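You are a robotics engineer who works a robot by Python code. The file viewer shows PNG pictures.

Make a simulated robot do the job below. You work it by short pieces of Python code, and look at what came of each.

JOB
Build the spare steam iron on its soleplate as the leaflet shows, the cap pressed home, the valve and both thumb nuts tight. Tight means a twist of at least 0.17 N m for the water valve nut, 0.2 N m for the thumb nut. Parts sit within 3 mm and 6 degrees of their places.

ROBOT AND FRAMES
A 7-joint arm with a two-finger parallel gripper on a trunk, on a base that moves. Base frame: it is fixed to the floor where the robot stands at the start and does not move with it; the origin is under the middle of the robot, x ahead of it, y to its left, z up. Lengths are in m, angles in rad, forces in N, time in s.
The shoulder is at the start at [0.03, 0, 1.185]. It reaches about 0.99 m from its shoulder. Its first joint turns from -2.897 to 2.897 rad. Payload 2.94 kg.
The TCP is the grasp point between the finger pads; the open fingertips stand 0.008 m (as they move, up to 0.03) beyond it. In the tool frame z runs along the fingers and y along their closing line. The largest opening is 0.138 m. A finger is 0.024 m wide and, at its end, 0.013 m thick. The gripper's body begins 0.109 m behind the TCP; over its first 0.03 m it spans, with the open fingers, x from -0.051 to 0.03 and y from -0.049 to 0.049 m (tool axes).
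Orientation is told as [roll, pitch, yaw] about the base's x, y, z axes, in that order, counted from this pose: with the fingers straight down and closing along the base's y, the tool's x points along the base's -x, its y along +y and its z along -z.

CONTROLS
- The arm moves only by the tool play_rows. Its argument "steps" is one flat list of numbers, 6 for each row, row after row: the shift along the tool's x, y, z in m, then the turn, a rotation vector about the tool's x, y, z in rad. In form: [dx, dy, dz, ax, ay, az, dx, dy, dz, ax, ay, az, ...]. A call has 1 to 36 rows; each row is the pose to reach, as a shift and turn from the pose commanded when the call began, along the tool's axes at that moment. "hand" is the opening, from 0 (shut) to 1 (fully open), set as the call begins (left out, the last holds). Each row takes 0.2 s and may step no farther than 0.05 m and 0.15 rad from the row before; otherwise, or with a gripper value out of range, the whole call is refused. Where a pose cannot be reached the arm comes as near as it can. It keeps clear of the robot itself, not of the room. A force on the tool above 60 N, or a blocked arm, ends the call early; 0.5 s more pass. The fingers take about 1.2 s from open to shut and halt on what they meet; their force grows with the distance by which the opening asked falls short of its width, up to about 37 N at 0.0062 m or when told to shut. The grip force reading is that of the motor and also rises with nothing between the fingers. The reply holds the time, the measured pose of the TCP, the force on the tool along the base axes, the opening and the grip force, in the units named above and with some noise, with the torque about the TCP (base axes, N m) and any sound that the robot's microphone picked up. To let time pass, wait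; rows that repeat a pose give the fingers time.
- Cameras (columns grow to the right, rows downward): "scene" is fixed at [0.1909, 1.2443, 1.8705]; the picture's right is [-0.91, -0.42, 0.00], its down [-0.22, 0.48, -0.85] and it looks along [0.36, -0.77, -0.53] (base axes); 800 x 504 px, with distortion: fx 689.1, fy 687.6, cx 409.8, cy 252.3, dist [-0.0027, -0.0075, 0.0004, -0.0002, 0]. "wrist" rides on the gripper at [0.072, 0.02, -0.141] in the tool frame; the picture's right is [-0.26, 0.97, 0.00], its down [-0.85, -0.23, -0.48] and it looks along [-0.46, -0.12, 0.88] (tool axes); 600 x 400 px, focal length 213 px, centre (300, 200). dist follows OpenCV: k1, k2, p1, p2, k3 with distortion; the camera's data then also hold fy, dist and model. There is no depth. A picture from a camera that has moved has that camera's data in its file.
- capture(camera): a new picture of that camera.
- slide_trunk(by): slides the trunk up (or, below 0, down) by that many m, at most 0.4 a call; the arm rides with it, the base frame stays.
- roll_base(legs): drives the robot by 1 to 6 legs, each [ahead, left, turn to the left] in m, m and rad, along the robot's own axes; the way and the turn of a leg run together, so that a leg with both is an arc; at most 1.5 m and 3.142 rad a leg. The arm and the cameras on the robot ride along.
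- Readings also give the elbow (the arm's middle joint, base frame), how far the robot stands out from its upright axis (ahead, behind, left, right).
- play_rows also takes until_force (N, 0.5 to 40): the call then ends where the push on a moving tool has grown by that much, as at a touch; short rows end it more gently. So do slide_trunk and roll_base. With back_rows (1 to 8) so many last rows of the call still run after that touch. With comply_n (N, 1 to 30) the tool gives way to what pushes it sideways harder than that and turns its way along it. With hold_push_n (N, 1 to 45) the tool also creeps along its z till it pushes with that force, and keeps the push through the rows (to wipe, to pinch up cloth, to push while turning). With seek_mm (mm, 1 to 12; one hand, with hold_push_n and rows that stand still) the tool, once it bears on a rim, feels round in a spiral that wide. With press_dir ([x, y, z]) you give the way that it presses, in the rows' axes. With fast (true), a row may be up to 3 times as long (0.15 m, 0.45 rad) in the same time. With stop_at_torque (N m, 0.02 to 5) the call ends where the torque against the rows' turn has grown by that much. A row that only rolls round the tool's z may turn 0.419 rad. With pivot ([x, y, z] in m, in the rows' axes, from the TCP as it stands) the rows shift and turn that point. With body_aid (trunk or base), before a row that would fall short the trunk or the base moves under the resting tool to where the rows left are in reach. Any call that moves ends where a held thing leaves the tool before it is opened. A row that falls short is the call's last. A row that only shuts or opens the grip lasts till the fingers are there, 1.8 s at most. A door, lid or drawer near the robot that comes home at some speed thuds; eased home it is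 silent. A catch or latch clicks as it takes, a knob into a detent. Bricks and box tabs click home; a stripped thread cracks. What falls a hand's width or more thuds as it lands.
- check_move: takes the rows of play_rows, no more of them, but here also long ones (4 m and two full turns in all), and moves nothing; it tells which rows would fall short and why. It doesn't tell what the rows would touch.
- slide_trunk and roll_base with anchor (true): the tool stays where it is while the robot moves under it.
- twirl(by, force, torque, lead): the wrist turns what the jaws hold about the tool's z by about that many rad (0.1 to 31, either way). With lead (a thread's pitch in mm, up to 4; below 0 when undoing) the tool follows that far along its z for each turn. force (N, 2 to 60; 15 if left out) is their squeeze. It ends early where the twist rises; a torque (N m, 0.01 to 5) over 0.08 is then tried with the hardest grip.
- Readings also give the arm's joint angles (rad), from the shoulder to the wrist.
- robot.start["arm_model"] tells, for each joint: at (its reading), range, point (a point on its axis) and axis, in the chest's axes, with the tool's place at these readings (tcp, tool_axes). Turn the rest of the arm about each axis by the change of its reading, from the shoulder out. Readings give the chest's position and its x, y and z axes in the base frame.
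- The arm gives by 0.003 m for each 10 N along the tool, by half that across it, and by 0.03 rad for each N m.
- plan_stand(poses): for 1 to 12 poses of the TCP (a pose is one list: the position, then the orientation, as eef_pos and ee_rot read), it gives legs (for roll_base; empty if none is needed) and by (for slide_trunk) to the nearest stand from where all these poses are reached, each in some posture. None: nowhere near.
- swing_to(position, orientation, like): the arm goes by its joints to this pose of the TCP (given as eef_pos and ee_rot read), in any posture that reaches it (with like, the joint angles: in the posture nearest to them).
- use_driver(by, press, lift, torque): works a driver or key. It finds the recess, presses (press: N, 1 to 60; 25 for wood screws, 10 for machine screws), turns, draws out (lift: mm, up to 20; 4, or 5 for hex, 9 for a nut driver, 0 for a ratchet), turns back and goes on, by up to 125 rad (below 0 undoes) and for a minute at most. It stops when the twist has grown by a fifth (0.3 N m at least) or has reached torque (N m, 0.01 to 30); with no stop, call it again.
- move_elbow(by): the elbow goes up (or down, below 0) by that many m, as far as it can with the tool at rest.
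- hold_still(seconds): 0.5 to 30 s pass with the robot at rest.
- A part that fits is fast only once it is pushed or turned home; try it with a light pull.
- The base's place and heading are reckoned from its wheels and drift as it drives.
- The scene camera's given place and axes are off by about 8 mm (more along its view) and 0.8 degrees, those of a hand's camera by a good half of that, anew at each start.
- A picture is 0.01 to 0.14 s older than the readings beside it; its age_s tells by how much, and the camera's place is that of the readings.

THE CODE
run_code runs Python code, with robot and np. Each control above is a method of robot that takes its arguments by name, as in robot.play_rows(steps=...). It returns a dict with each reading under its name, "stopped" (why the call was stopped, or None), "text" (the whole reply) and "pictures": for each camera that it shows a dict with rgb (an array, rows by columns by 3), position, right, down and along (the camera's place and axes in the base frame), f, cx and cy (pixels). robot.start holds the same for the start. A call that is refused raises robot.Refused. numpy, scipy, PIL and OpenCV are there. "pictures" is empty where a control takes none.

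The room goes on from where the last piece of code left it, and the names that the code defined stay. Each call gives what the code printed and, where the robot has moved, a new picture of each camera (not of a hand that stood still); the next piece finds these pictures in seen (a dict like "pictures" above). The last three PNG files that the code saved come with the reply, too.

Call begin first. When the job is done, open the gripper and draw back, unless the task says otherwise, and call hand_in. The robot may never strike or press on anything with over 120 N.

Request:
begin()

```text
The code runs in /workdir/runs/start0.
time: 0.0
eef_pos: [0.1079, -0.4356, 1.1794]
ee_rot: [0.0, -0.002, 0.0]
wrist_force: [0.2, 0.2, 0.0]
moment: [-0.01, -0.01, -0.01]
finger_gap: 0.1382
grip_force: 0.0
joint angles: [0.841, 0.223, -0.646, 1.714, 0.141, 1.251, -1.52]
elbow: [0.0864, -0.0967, 1.5311]
trunk travel left (down, up): [-0.405, 0.048]
robot x, y, heading: [-0.003, -0.0037, 0.005]
stands out: [0.283, 0.283, 0.283, 0.528]
chest position: [-0.0, -0.0002, 1.1844]
chest axes: [[1.0, 0.0, 0.0], [0.0, 1.0, 0.0], [0.0, 0.0, 1.0]]
at 0 s; pictures: scene, wrist
```

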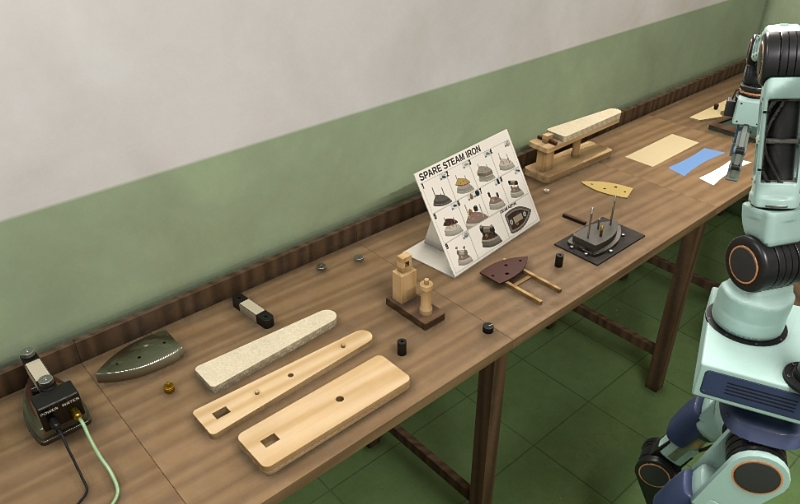

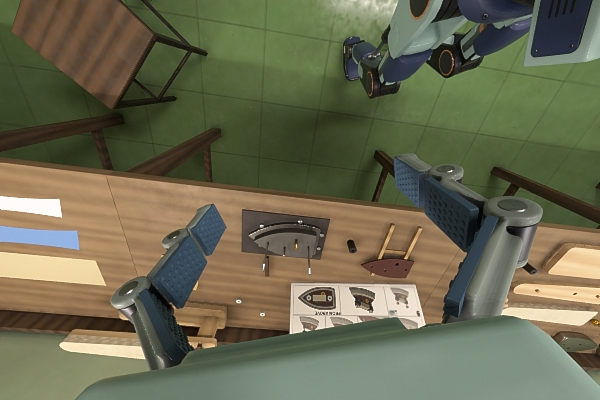

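```python
import numpy as np, cv2
from PIL import Image
s=robot.start
for k,v in s.items():
    if k!='pictures': print(k, v)
for c,p in s['pictures'].items():
    print(c,{k:v for k,v in p.items() if k!='rgb'})
im=s['pictures']['scene']['rgb']
Image.fromarray(im[110:330,380:680]).resize((1500,1100),Image.LANCZOS).save('a.png')
Image.fromarray(im[230:504,0:450]).resize((1575,959),Image.LANCZOS).save('b.png')
```

```text
stopped None
text time: 0.0
eef_pos: [0.1079, -0.4356, 1.1794]
ee_rot: [0.0, -0.002, 0.0]
wrist_force: [0.2, 0.2, 0.0]
moment: [-0.01, -0.01, -0.01]
finger_gap: 0.1382
grip_force: 0.0
joint angles: [0.841, 0.223, -0.646, 1.714, 0.141, 1.251, -1.52]
elbow: [0.0864, -0.0967, 1.5311]
trunk travel left (down, up): [-0.405, 0.048]
robot x, y, heading: [-0.003, -0.0037, 0.005]
stands out: [0.283, 0.283, 0.283, 0.528]
chest position: [-0.0, -0.0002, 1.1844]
chest axes: [[1.0, 0.0, 0.0], [0.0, 1.0, 0.0], [0.0, 0.0, 1.0]]
time 0.0
eef_pos [0.1079, -0.4356, 1.1794]
ee_rot [0.0, -0.002, 0.0]
wrist_force [0.2, 0.2, 0.0]
moment [-0.01, -0.01, -0.01]
finger_gap 0.1382
grip_force 0.0
joint angles [0.841, 0.223, -0.646, 1.714, 0.141, 1.251, -1.52]
elbow [0.0864, -0.0967, 1.5311]
trunk travel left (down, up) [-0.405, 0.048]
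robot x, y, heading [-0.003, -0.0037, 0.005]
stands out [0.283, 0.283, 0.283, 0.528]
chest position [-0.0, -0.0002, 1.1844]
chest axes [[1.0, 0.0, 0.0], [0.0, 1.0, 0.0], [0.0, 0.0, 1.0]]
arm_model {'at': [0.84195, 0.22393, -0.64595, 1.71374, 0.14137, 1.25088, -1.52053], 'range': [[-2.86234, 2.86234], [-1.46608, 2.05949], [-2.56563, 2.56563], [0.03491, 2.56563], [-2.86234, 2.86234], [-2.00713, 2.00713], [-3.00197, 3.00197]], 'point': [[0.03, 0.0, -0.14], [0.03, 0.0, 0.0], [0.046, -0.0179, 0.1053], [0.0856, -0.0932, 0.345], [0.0963, -0.2098, 0.3419], [0.1077, -0.4354, 0.2671], [0.1077, -0.4354, 0.1971]], 'axis': [[0.0, 0.0, -1.0], [0.746, 0.666, 0.0], [0.1479, -0.1656, 0.975], [0.9866, 0.094, -0.1336], [0.0478, -0.9481, -0.3144], [0.9987, 0.0503, 0.0001], [0.0001, -0.0001, -1.0]], 'slides': [False, False, False, False, False, False, False], 'tcp': [0.1077, -0.4355, -0.0049], 'tool_axes': [[-1.0, -0.0001, -0.0001], [-0.0001, 1.0, -0.0001], [0.0001, -0.0001, -1.0]]}
scene {'position': array([0.1909, 1.2443, 1.8705]), 'right': array([-0.9061, -0.423 ,  0.    ]), 'down': array([-0.2232,  0.4782, -0.8494]), 'along': array([ 0.3593, -0.7697, -0.5277]), 'f': 689.1, 'cx': 409.8, 'cy': 252.3, 'fy': 687.6, 'dist': array([-0.0027, -0.0075,  0.0004, -0.0002,  0.    ]), 'model': 'radial', 'age_s': 0.034}
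wrist {'position': array([ 0.0345, -0.4164,  1.3215]), 'right': array([2.626e-01, 9.649e-01, 3.000e-04]), 'down': array([ 0.8481, -0.2309,  0.4767]), 'along': array([ 0.4601, -0.1249, -0.879 ]), 'f': 213.0, 'cx': 300.0, 'cy': 200.0, 'age_s': 0.043}
at 0 s; pictures: a.png, b.png
```

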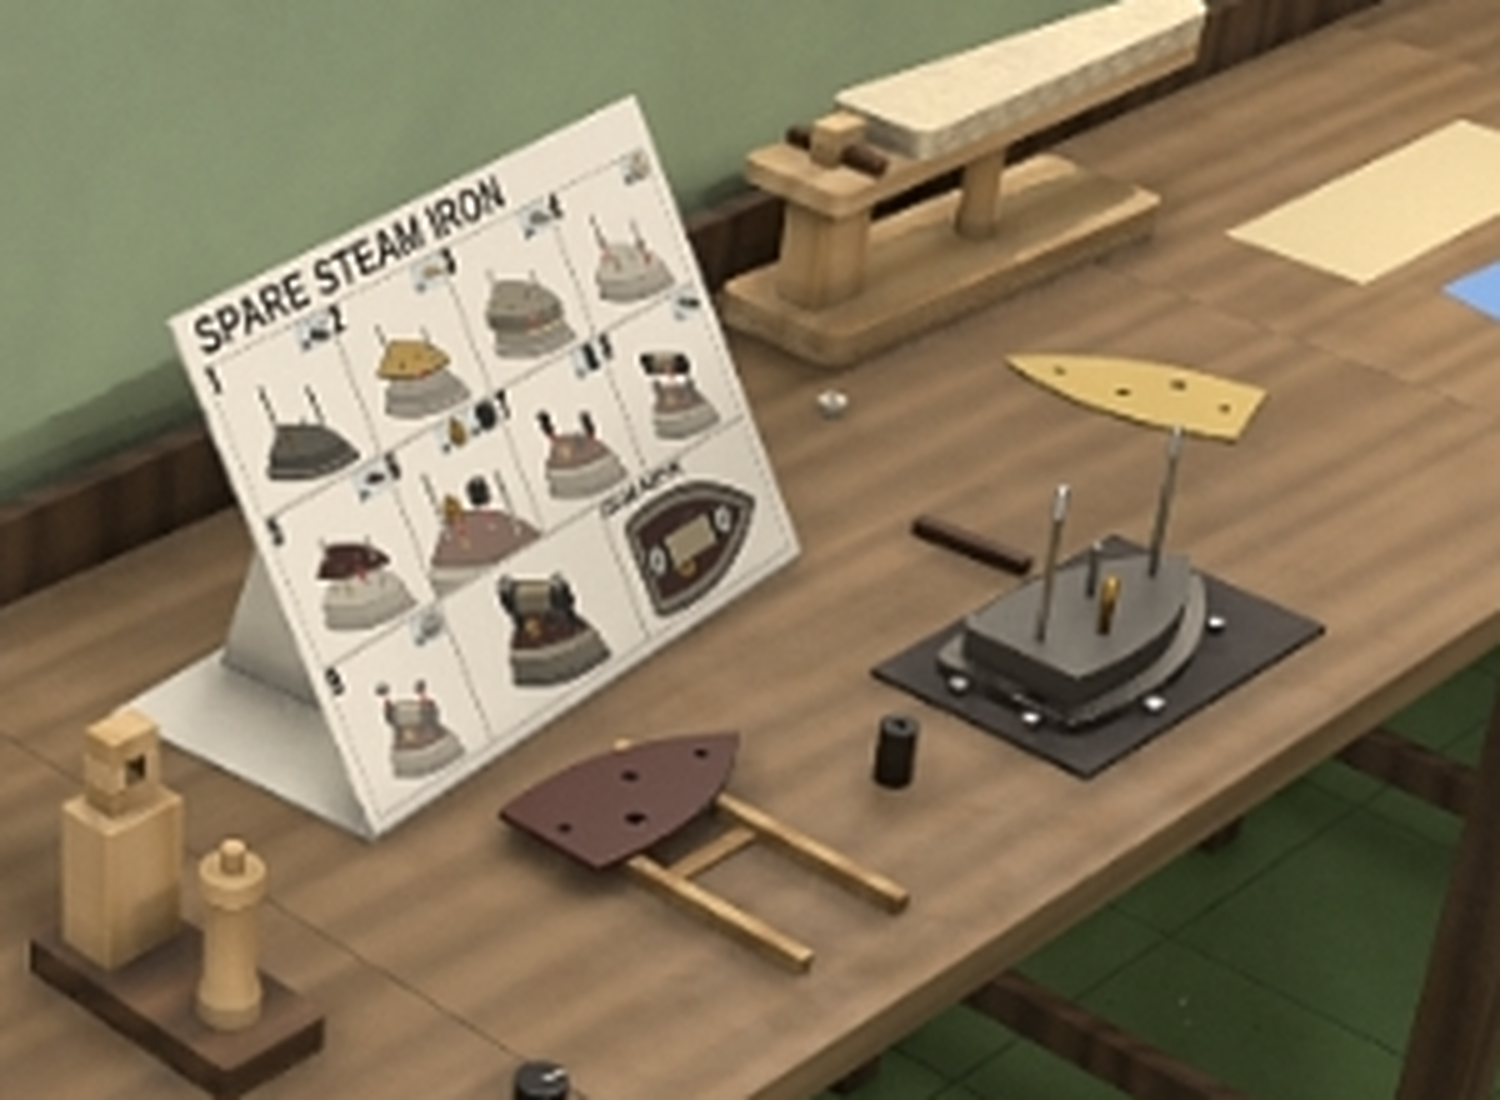

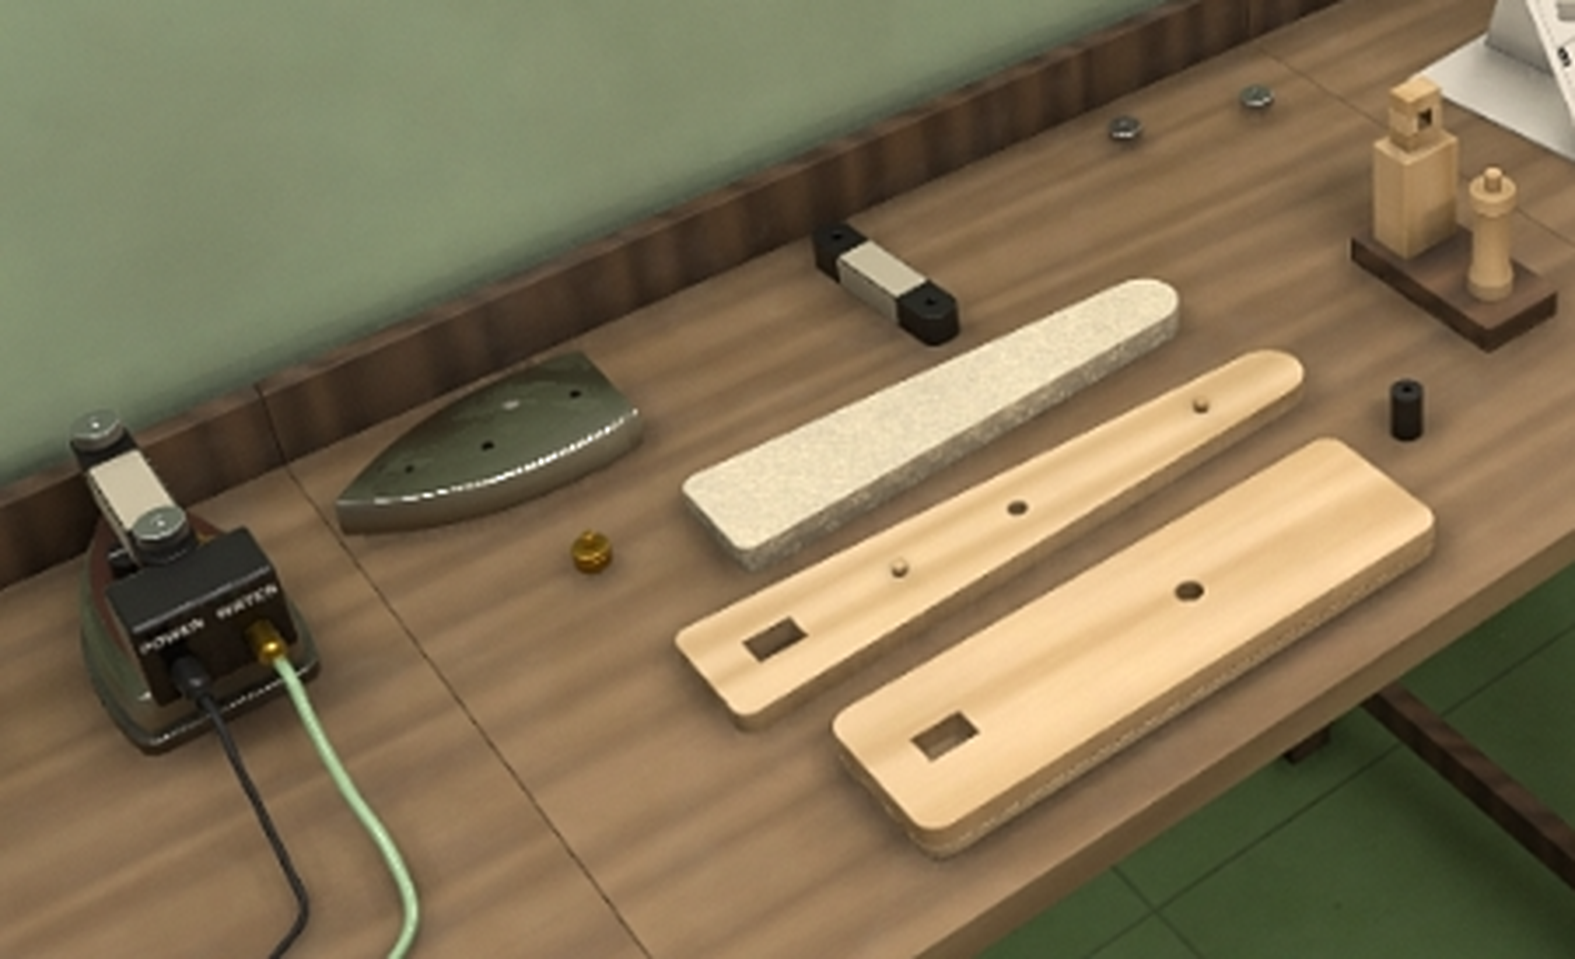

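```python
from scipy.spatial.transform import Rotation as Rot
R0=np.diag([-1.,1,-1])
def RofE(e): return Rot.from_euler('xyz',e).as_matrix()@R0
def EofR(R): return Rot.from_matrix(R@R0.T).as_euler('xyz')
def ray(p,uv):
    x=(uv[0]-p['cx'])/p['f']; y=(uv[1]-p['cy'])/p.get('fy',p['f'])
    if 'dist' in p:
        K=np.array([[p['f'],0,p['cx']],[0,p['fy'],p['cy']],[0,0,1]])
        x,y=cv2.undistortPoints(np.array([[uv]],float),K,np.array(p['dist']))[0,0]
    d=np.array(p['along'])+x*np.array(p['right'])+y*np.array(p['down'])
    return np.array(p['position']),d/np.linalg.norm(d)
def onz(p,uv,z):
    o,d=ray(p,uv); return o+d*(z-o[2])/d[2]
def tri(obs):
    A=np.zeros((3,3));b=np.zeros(3)
    for p,uv in obs:
        o,d=ray(p,uv);M=np.eye(3)-np.outer(d,d);A+=M;b+=M@o
    X=np.linalg.solve(A,b)
    return X,[round(float(np.linalg.norm(np.cross(X-ray(p,uv)[0],ray(p,uv)[1]))),4) for p,uv in obs]
def proj(p,X):
    v=np.array(X)-p['position']; z=v@p['along']
    return np.stack([p['cx']+p['f']*(v@p['right'])/z, p['cy']+p.get('fy',p['f'])*(v@p['down'])/z],-1)
np.set_printoptions(precision=4,suppress=True)
S0=s['pictures']['scene'];W0=s['pictures']['wrist']
print(tri([(S0,(559,255)),(W0,(353,249))]))
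print(tri([(S0,(546,190)),(W0,(238,301))]))
print(tri([(S0,(597,265)),(W0,(330,219))]))
print(tri([(S0,(645,236)),(W0,(243,209))]))
Image.fromarray(W0['rgb'][180:350,200:450]).resize((1500,1020),Image.LANCZOS).rotate(180).save('a.png')
```

```text
(array([ 0.4889, -0.3816,  0.8551]), [0.0133, 0.0133])
(array([ 0.6477, -0.8184,  0.824 ]), [0.0099, 0.0099])
(array([ 0.3888, -0.4252,  0.8258]), [0.0127, 0.0127])
(array([ 0.2939, -0.6495,  0.8243]), [0.0121, 0.0121])
at 0 s; pictures: a.png
```

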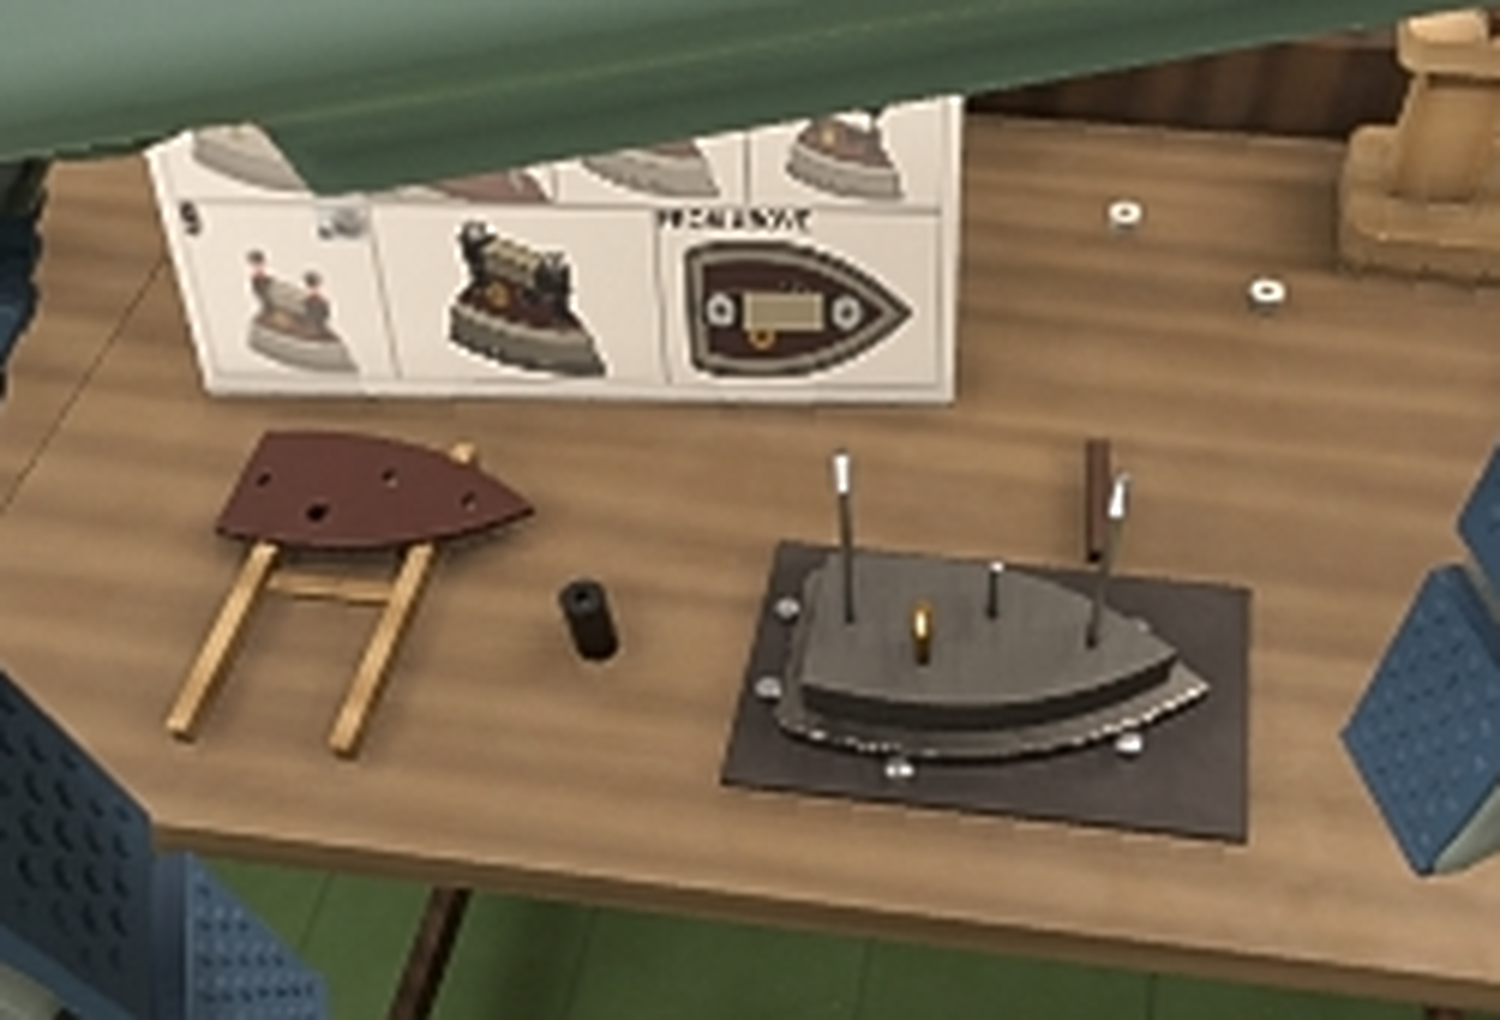

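```python
def plan(p,z,xr,yr,res,grid=0.1,interp=cv2.INTER_CUBIC):
    # picture: up=+x, left=+y
    xs=np.arange(xr[1],xr[0],-res); ys=np.arange(yr[1],yr[0],-res)
    X,Y=np.meshgrid(xs,ys,indexing='ij')
    P=np.stack([X,Y,np.full_like(X,z)],-1)
    uv=proj(p,P).astype(np.float32)
    bad=((P-p['position'])@p['along'])<0.01
    uv[bad]=-100
    im=cv2.remap(p['rgb'],uv[...,0],uv[...,1],interp).copy()
    if grid:
        ov=im.copy()
        for x in np.arange(np.ceil(xr[0]/grid)*grid,xr[1],grid):
            r=int(round((xr[1]-x)/res)); cv2.line(ov,(0,r),(im.shape[1],r),(0,255,255),1); cv2.putText(im,'%.3g'%round(x,4),(2,r-2),0,0.45,(255,255,0),1);cv2.putText(ov,'%.3g'%round(x,4),(2,r-2),0,0.45,(255,255,0),1)
        for y in np.arange(np.ceil(yr[0]/grid)*grid,yr[1],grid):
            c=int(round((yr[1]-y)/res)); cv2.line(ov,(c,0),(c,im.shape[0]),(0,255,255),1); cv2.putText(im,'%.3g'%round(y,4),(c+2,12),0,0.45,(255,255,0),1);cv2.putText(ov,'%.3g'%round(y,4),(c+2,12),0,0.45,(255,255,0),1)
        im=cv2.addWeighted(im,0.7,ov,0.3,0)
    return im
def save(im,n): Image.fromarray(im).save(n)
save(plan(S0,0.82,(-0.3,1.7),(-1.8,1.0),0.0016),'a.png')
save(plan(W0,0.82,(-0.3,1.7),(-1.8,1.0),0.0016),'b.png')
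```

```text
at 0 s; pictures: a.png, b.png
```

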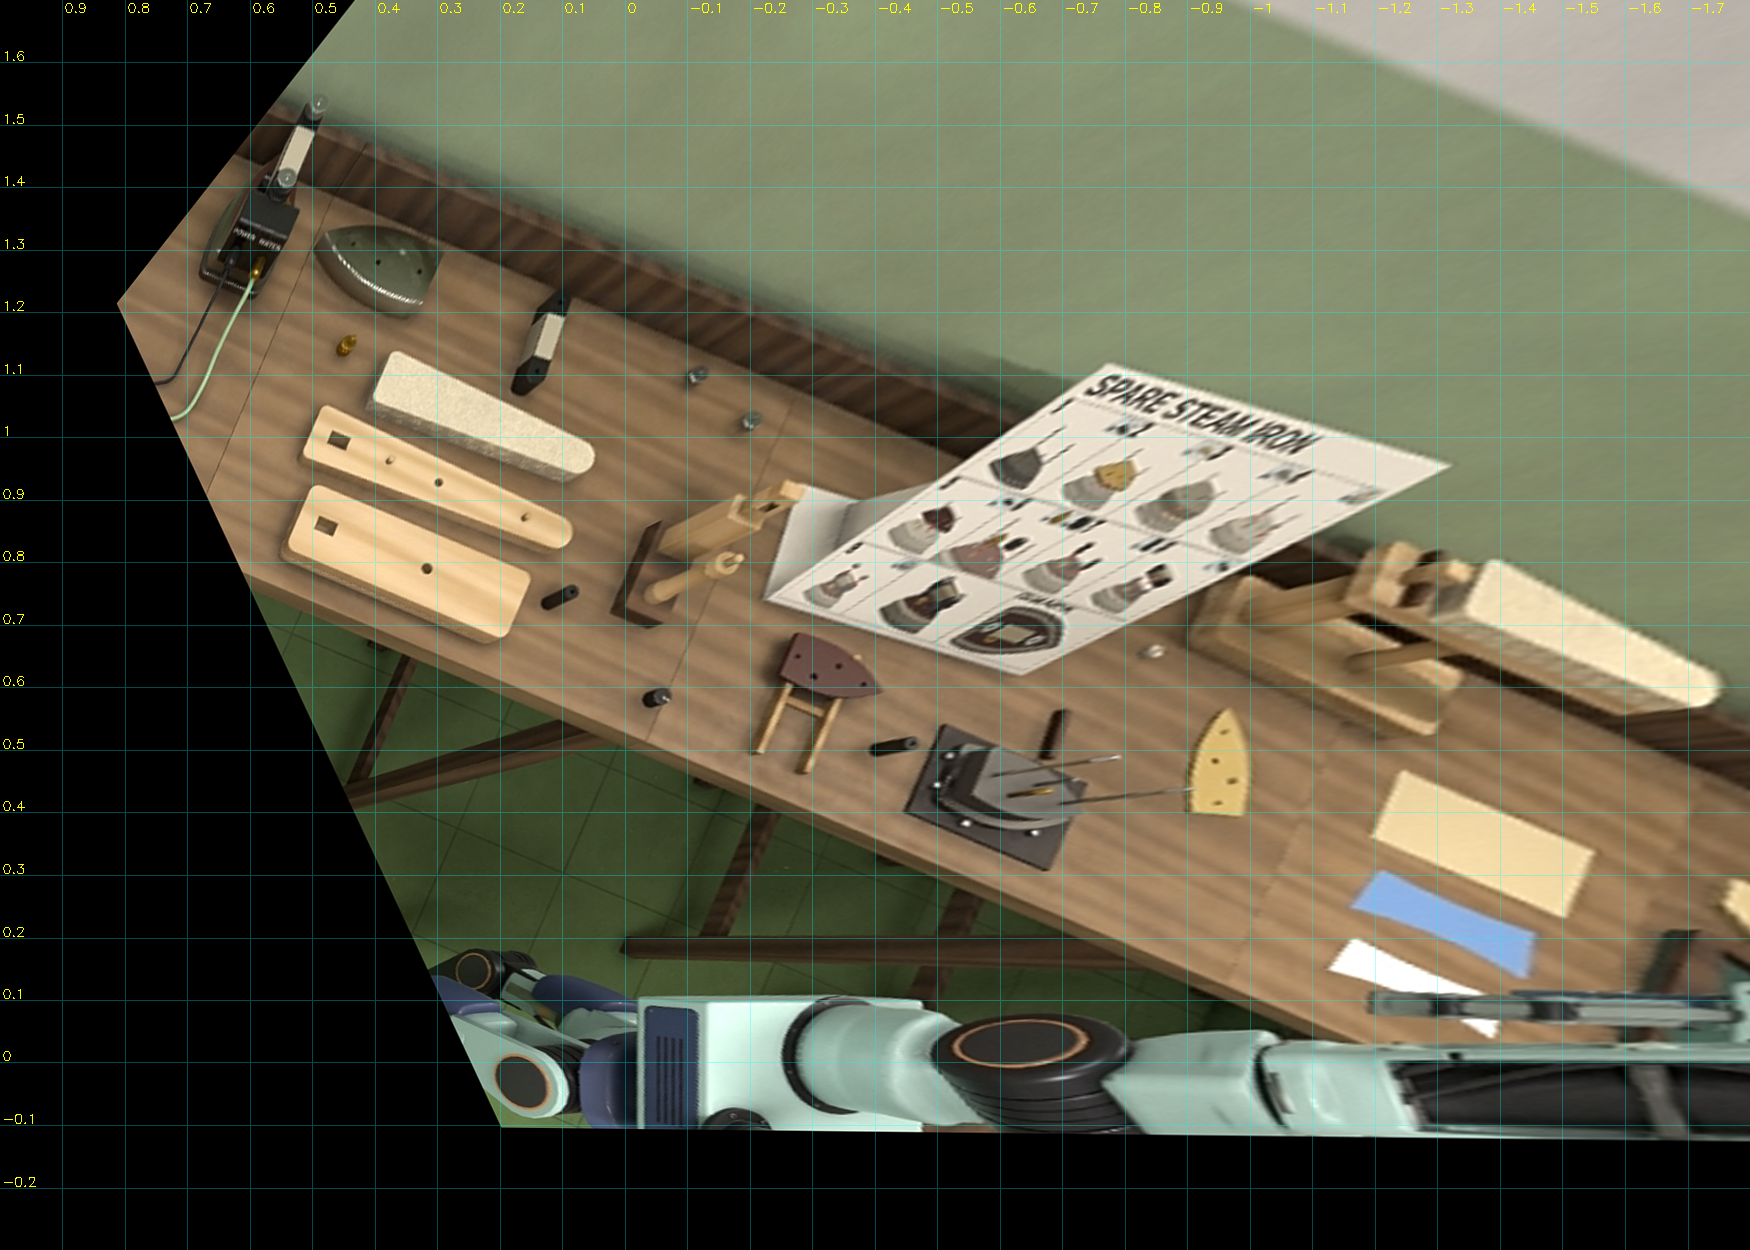

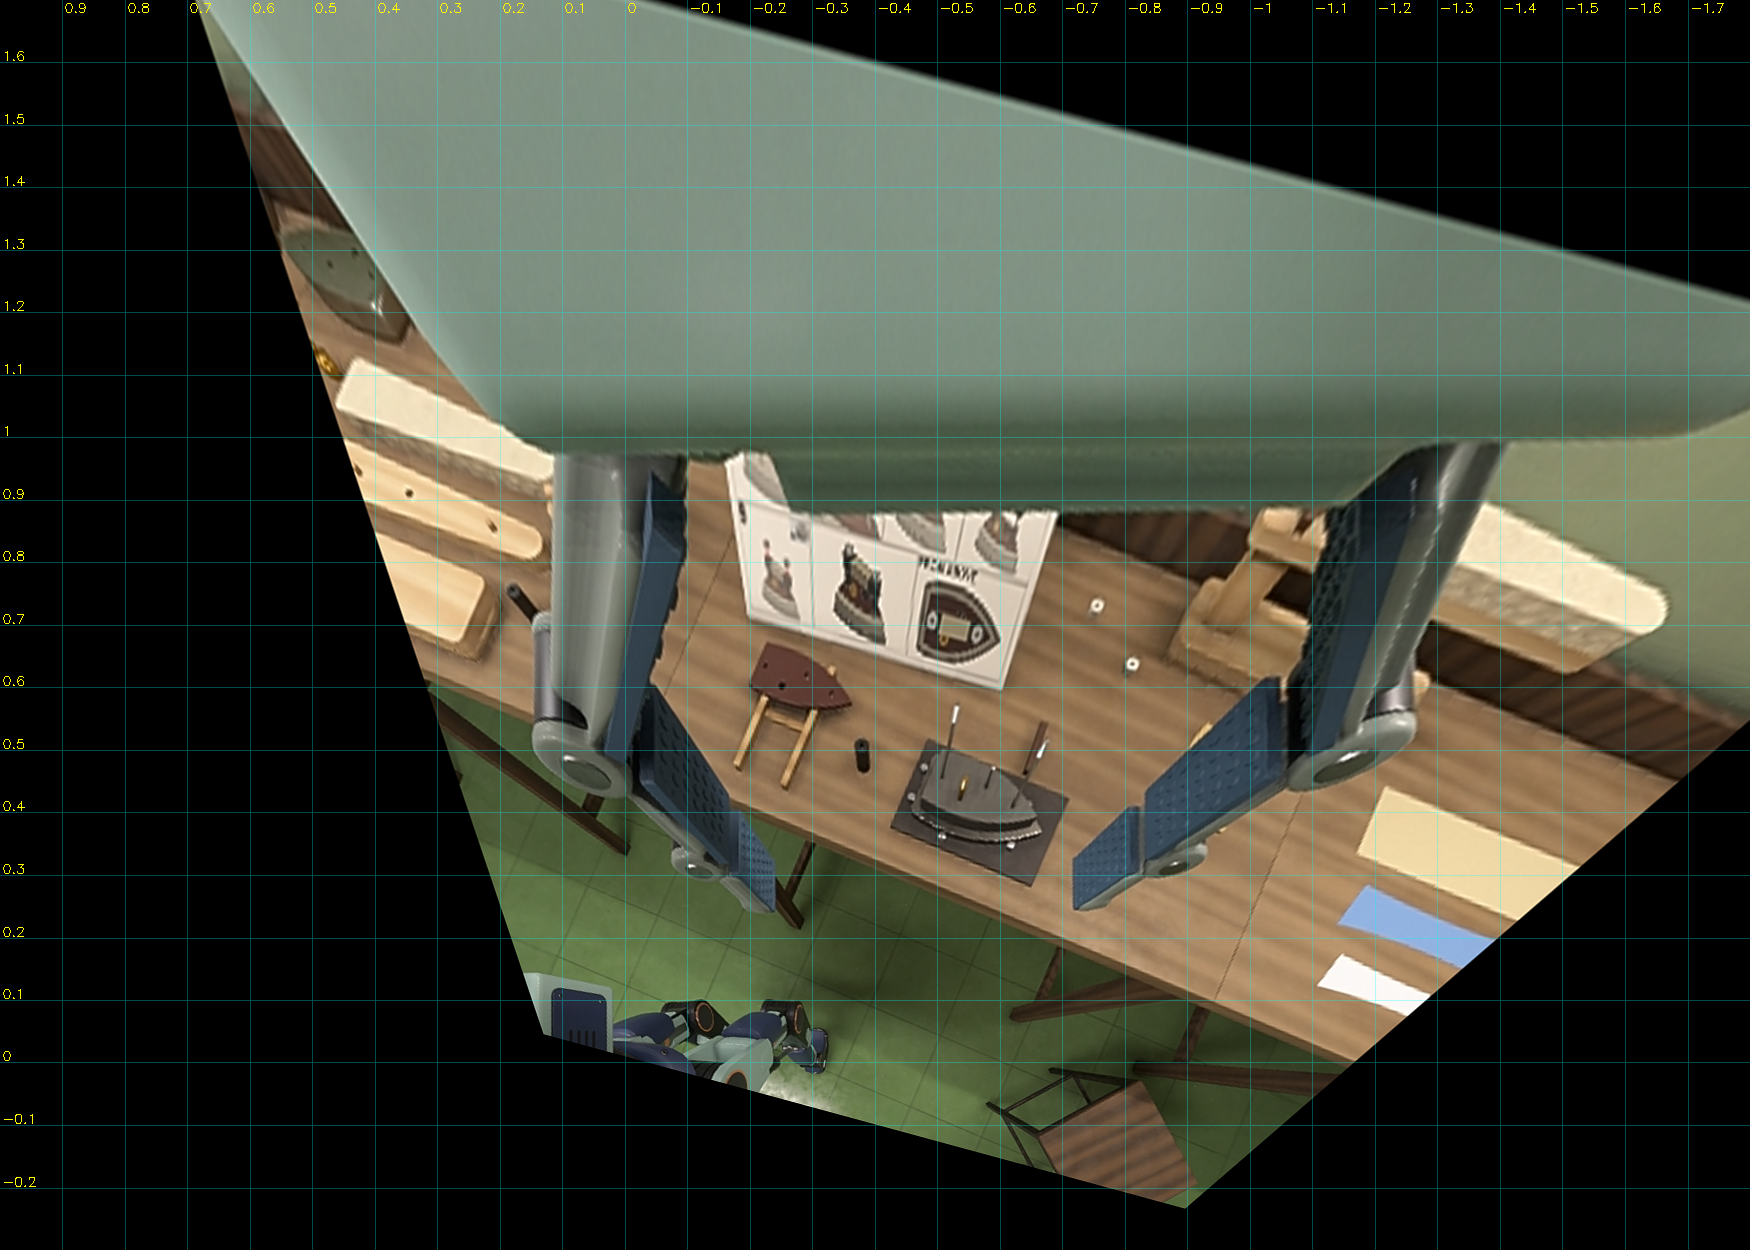

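```python
from scipy.optimize import least_squares
BL=onz(S0,(455,277),0.82);BR=onz(S0,(540,220),0.82)
ex=(BR-BL)/np.linalg.norm(BR-BL)
o,d=ray(S0,(413.6,173.6)); t=((BL-o)@ex)/(d@ex); TL=o+t*d
o,d=ray(S0,(507,129)); t=((BR-o)@ex)/(d@ex); TR=o+t*d
print(BL,BR,TL,TR,np.linalg.norm(BR-BL),np.linalg.norm(TL-BL),np.linalg.norm(TR-BR))
last={'r':s}
def st():
    r=last['r']; return np.array(r['eef_pos']),RofE(r['ee_rot'])
def brief(r):
    print('t',r['time'],'pos',r['eef_pos'],'rot',r['ee_rot'],'F',r['wrist_force'],'M',r['moment'],'gap',r['finger_gap'],'gf',r['grip_force'],'stop',r['stopped'])
def rows_to(P,R,p0=None,R0_=None,ds=0.03,da=0.12):
    if p0 is None: p0,R0_=st()
    d=R0_.T@(np.array(P)-p0); a=Rot.from_matrix(R0_.T@R).as_rotvec()
    n=max(1,int(np.ceil(max(np.linalg.norm(d)/ds,np.linalg.norm(a)/da))))
    return [np.r_[d,a]*(i+1)/n for i in range(n)]
def flat(rows): return [float(x) for r in rows for x in r]
def chk(P,R):
    r=robot.check_move(steps=flat(rows_to(P,R,ds=0.1,da=0.3)));return r['text']
print(robot.plan_stand(poses=[[1.26,0.4,0.85,0,0,-0.4]])['text'])
print(robot.plan_stand(poses=[[1.09,-0.1,0.83,0,0,-0.4]])['text'])
print(robot.plan_stand(poses=[[0.47,-0.94,0.83,0,0,-0.4]])['text'])
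print(robot.plan_stand(poses=[[0.42,-0.56,0.9,0,0,-0.4]])['text'])
print(chk([0.4,-0.35,1.1],RofE([0,-0.6,-0.3])))
print([m for m in dir(robot) if not m.startswith('_')])
```

```text
[ 0.7401 -0.2241  0.82  ] [ 0.6185 -0.6339  0.82  ] [ 0.8853 -0.2672  1.0835] [ 0.7606 -0.6761  1.083 ] 0.42751150521699777 0.30396398377429473 0.3018358389001913
legs: [[0.75, 0.375, 0.0]]
by: -0.3
legs: [[0.675, 0.3, 0.0]]
by: -0.3
legs: [[0.075, -0.525, 0.0]]
by: 0.0
legs: [[0.0, -0.15, 0.0]]
by: 0.0
every row is in reach
['Refused', 'start']
at 0 s; pictures: scene, wrist
```

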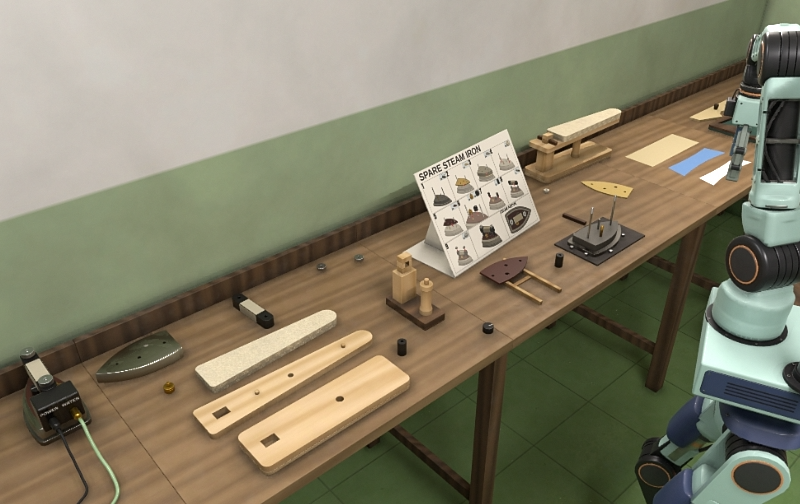

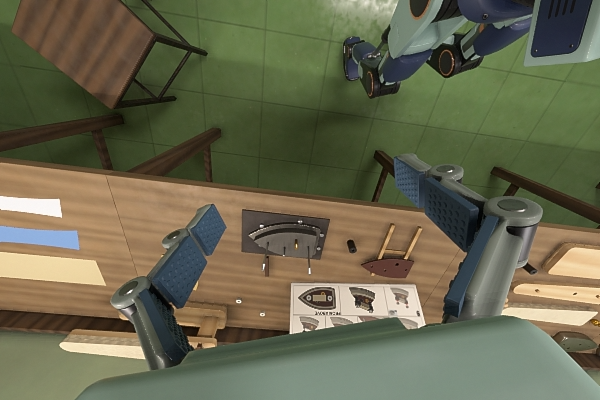

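```python
def play(rows,**k):
    r=robot.play_rows(steps=flat(rows),**k); last['r']=r; return r
def move(P,R=None,ds=0.035,da=0.13,quiet=False,hold=1,**k):
    if R is None: R=st()[1]
    R=np.array(R)
    if R.shape==(3,): R=RofE(R)
    while True:
        rows=rows_to(P,R,ds=ds,da=da)
        if len(rows)+hold<=36:
            r=play(rows+[rows[-1]]*hold,**k);break
        r=play(rows[:34],**k)
        if r['stopped']: break
    if not quiet or r['stopped']: brief(r)
    return r
def cap(c='wrist'):
    r=robot.capture(camera=c); return r['pictures'][c]
r=move([0.55,-0.39,1.08],[0,-0.8,-0.288])
print(r['text'])
r=robot.capture(camera='wrist');print(r['text'],r.keys())
```

```text
t 3.5 pos [0.5488, -0.3903, 1.079] rot [0.0, -0.793, -0.289] F [0.4, -0.5, -0.2] M [-0.02, 0.01, 0.02] gap 0.1382 gf 0.0 stop None
time: 3.5
eef_pos: [0.5488, -0.3903, 1.079]
ee_rot: [0.0, -0.793, -0.289]
wrist_force: [0.4, -0.5, -0.2]
moment: [-0.02, 0.01, 0.02]
finger_gap: 0.1382
grip_force: 0.0
joint angles: [0.719, 0.482, -0.087, 1.859, 1.414, 0.389, -1.744]
elbow: [0.1746, -0.1309, 1.4862]
joints allow a turn about the tool's z of: [4.712, -3.491]
trunk travel left (down, up): [-0.405, 0.048]
robot x, y, heading: [-0.003, -0.0037, 0.005]
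stands out: [0.586, 0.283, 0.283, 0.472]
chest position: [0.0001, -0.0003, 1.1843]
chest axes: [[1.0, 0.0, -0.0001], [0.0, 1.0, 0.0001], [0.0001, -0.0001, 1.0]]
taken dict_keys(['stopped', 'text', 'taken', 'pictures'])
at 4 s; pictures: scene, wrist
```

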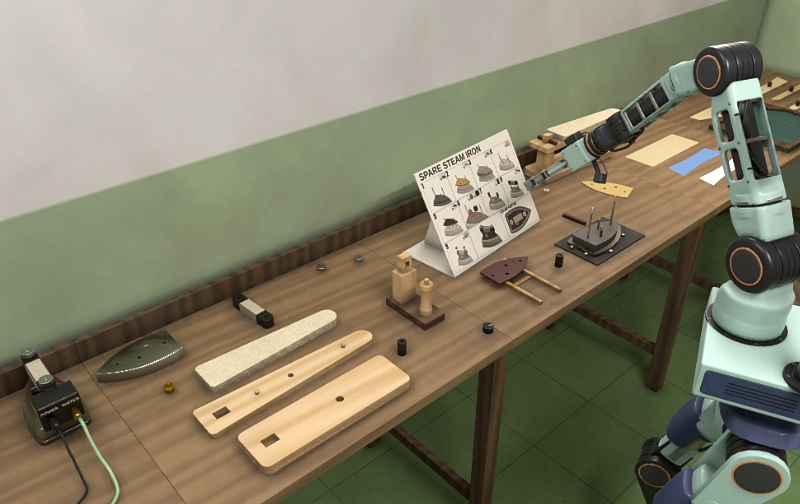

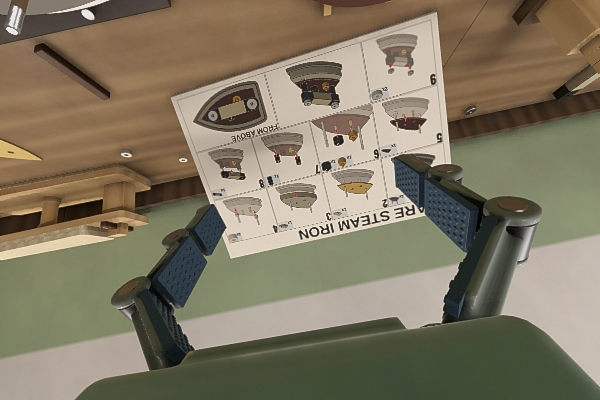

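```python
W1=seen['wrist']
a,e1=tri([(W0,(415.5,284.3)),(W1,(436,12))]);b,e2=tri([(W0,(291,283.5)),(W1,(171,96))])
print(a,e1,b,e2)
LBL=onz(W1,(436,12),0.82);LBR=onz(W1,(171,96),0.82)
lx=(LBR-LBL)/np.linalg.norm(LBR-LBL)
o,d=ray(W1,(230,258)); t=((LBR-o)@lx)/(d@lx); LTR=o+t*d
print(LBL,LBR,LTR,np.linalg.norm(LBR-LBL),np.linalg.norm(LTR-LBR))
fw=np.array([-lx[1],lx[0],0]); ly=fw*0.5+np.array([0,0,0.866]); ln=np.cross(lx,ly)
print(lx,ly,ln)
def leaf(p,ar,br,res):
    A,B=np.meshgrid(np.arange(ar[0],ar[1],res),np.arange(br[1],br[0],-res))
    P=LBL+A[...,None]*lx+B[...,None]*ly
    uv=proj(p,P).astype(np.float32)
    return cv2.remap(p['rgb'],uv[...,0],uv[...,1],cv2.INTER_LANCZOS4)
save(leaf(W1,(-0.02,0.45),(-0.02,0.33),0.0003),'a.png')
```

```text
[ 0.7201 -0.1939  0.8165] [0.0019, 0.0019] [ 0.5865 -0.5967  0.8304] [0.0019, 0.0019]
[ 0.716  -0.1975  0.82  ] [ 0.5909 -0.6039  0.82  ] [ 0.7363 -0.6486  1.0858] 0.42515811609888826 0.3062292005242427
[-0.2942 -0.9557  0.    ] [ 0.4779 -0.1471  0.866 ] [-0.8277  0.2548  0.5   ]
at 4 s; pictures: a.png
```

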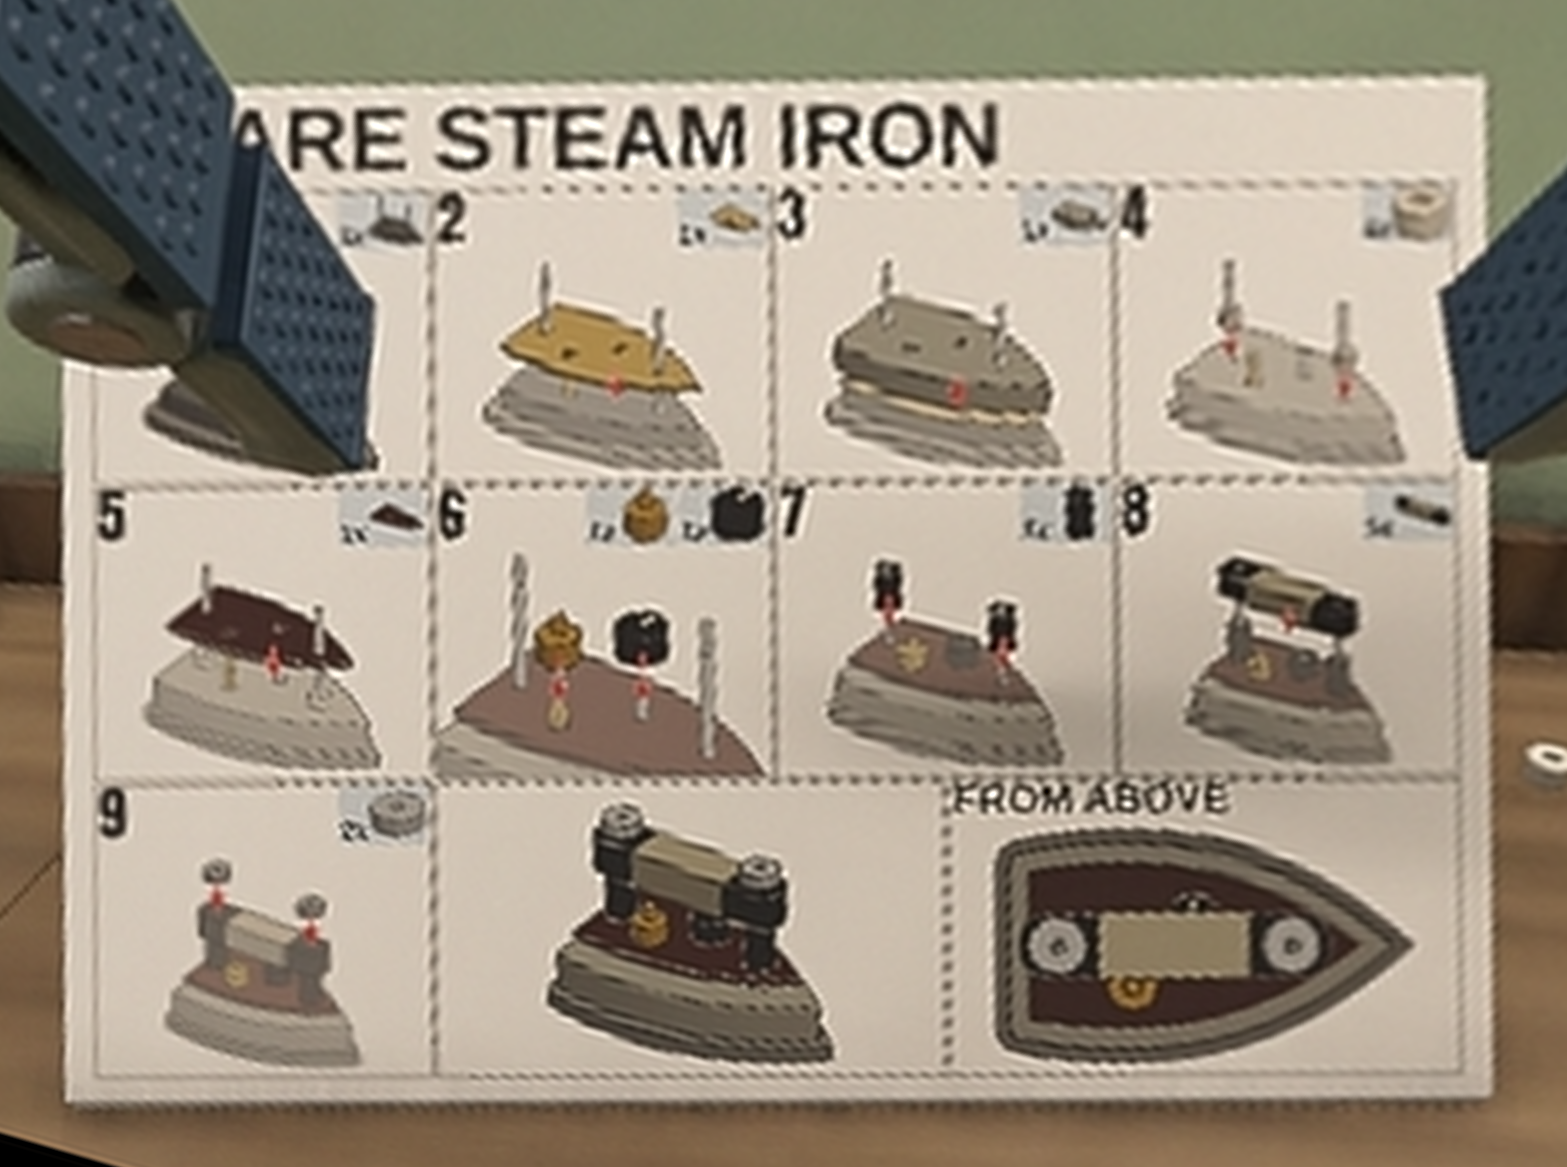

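```python
Ls=[]
for (a,b) in [(0.12,0.23),(0.30,0.23)]:
    P=LBL+a*lx+b*ly+0.05*ln
    move(P,[0,-0.75,-0.297])
    Ls.append(cap())
save(leaf(Ls[0],(0,0.24),(0.0,0.27),0.0002),'a.png')
save(leaf(Ls[1],(0.19,0.43),(0.0,0.27),0.0002),'b.png')
```

```text
t 5.5 pos [0.7498, -0.3316, 1.0444] rot [-0.007, -0.752, -0.288] F [-0.6, 0.2, 0.8] M [-0.02, -0.02, 0.03] gap 0.1382 gf 0.0 stop None
t 7.3 pos [0.6952, -0.5054, 1.0422] rot [0.005, -0.756, -0.301] F [0.4, -0.6, 0.1] M [0.02, 0.0, 0.01] gap 0.1382 gf 0.1 stop None
at 7 s; pictures: scene, wrist, a.png, b.png
```

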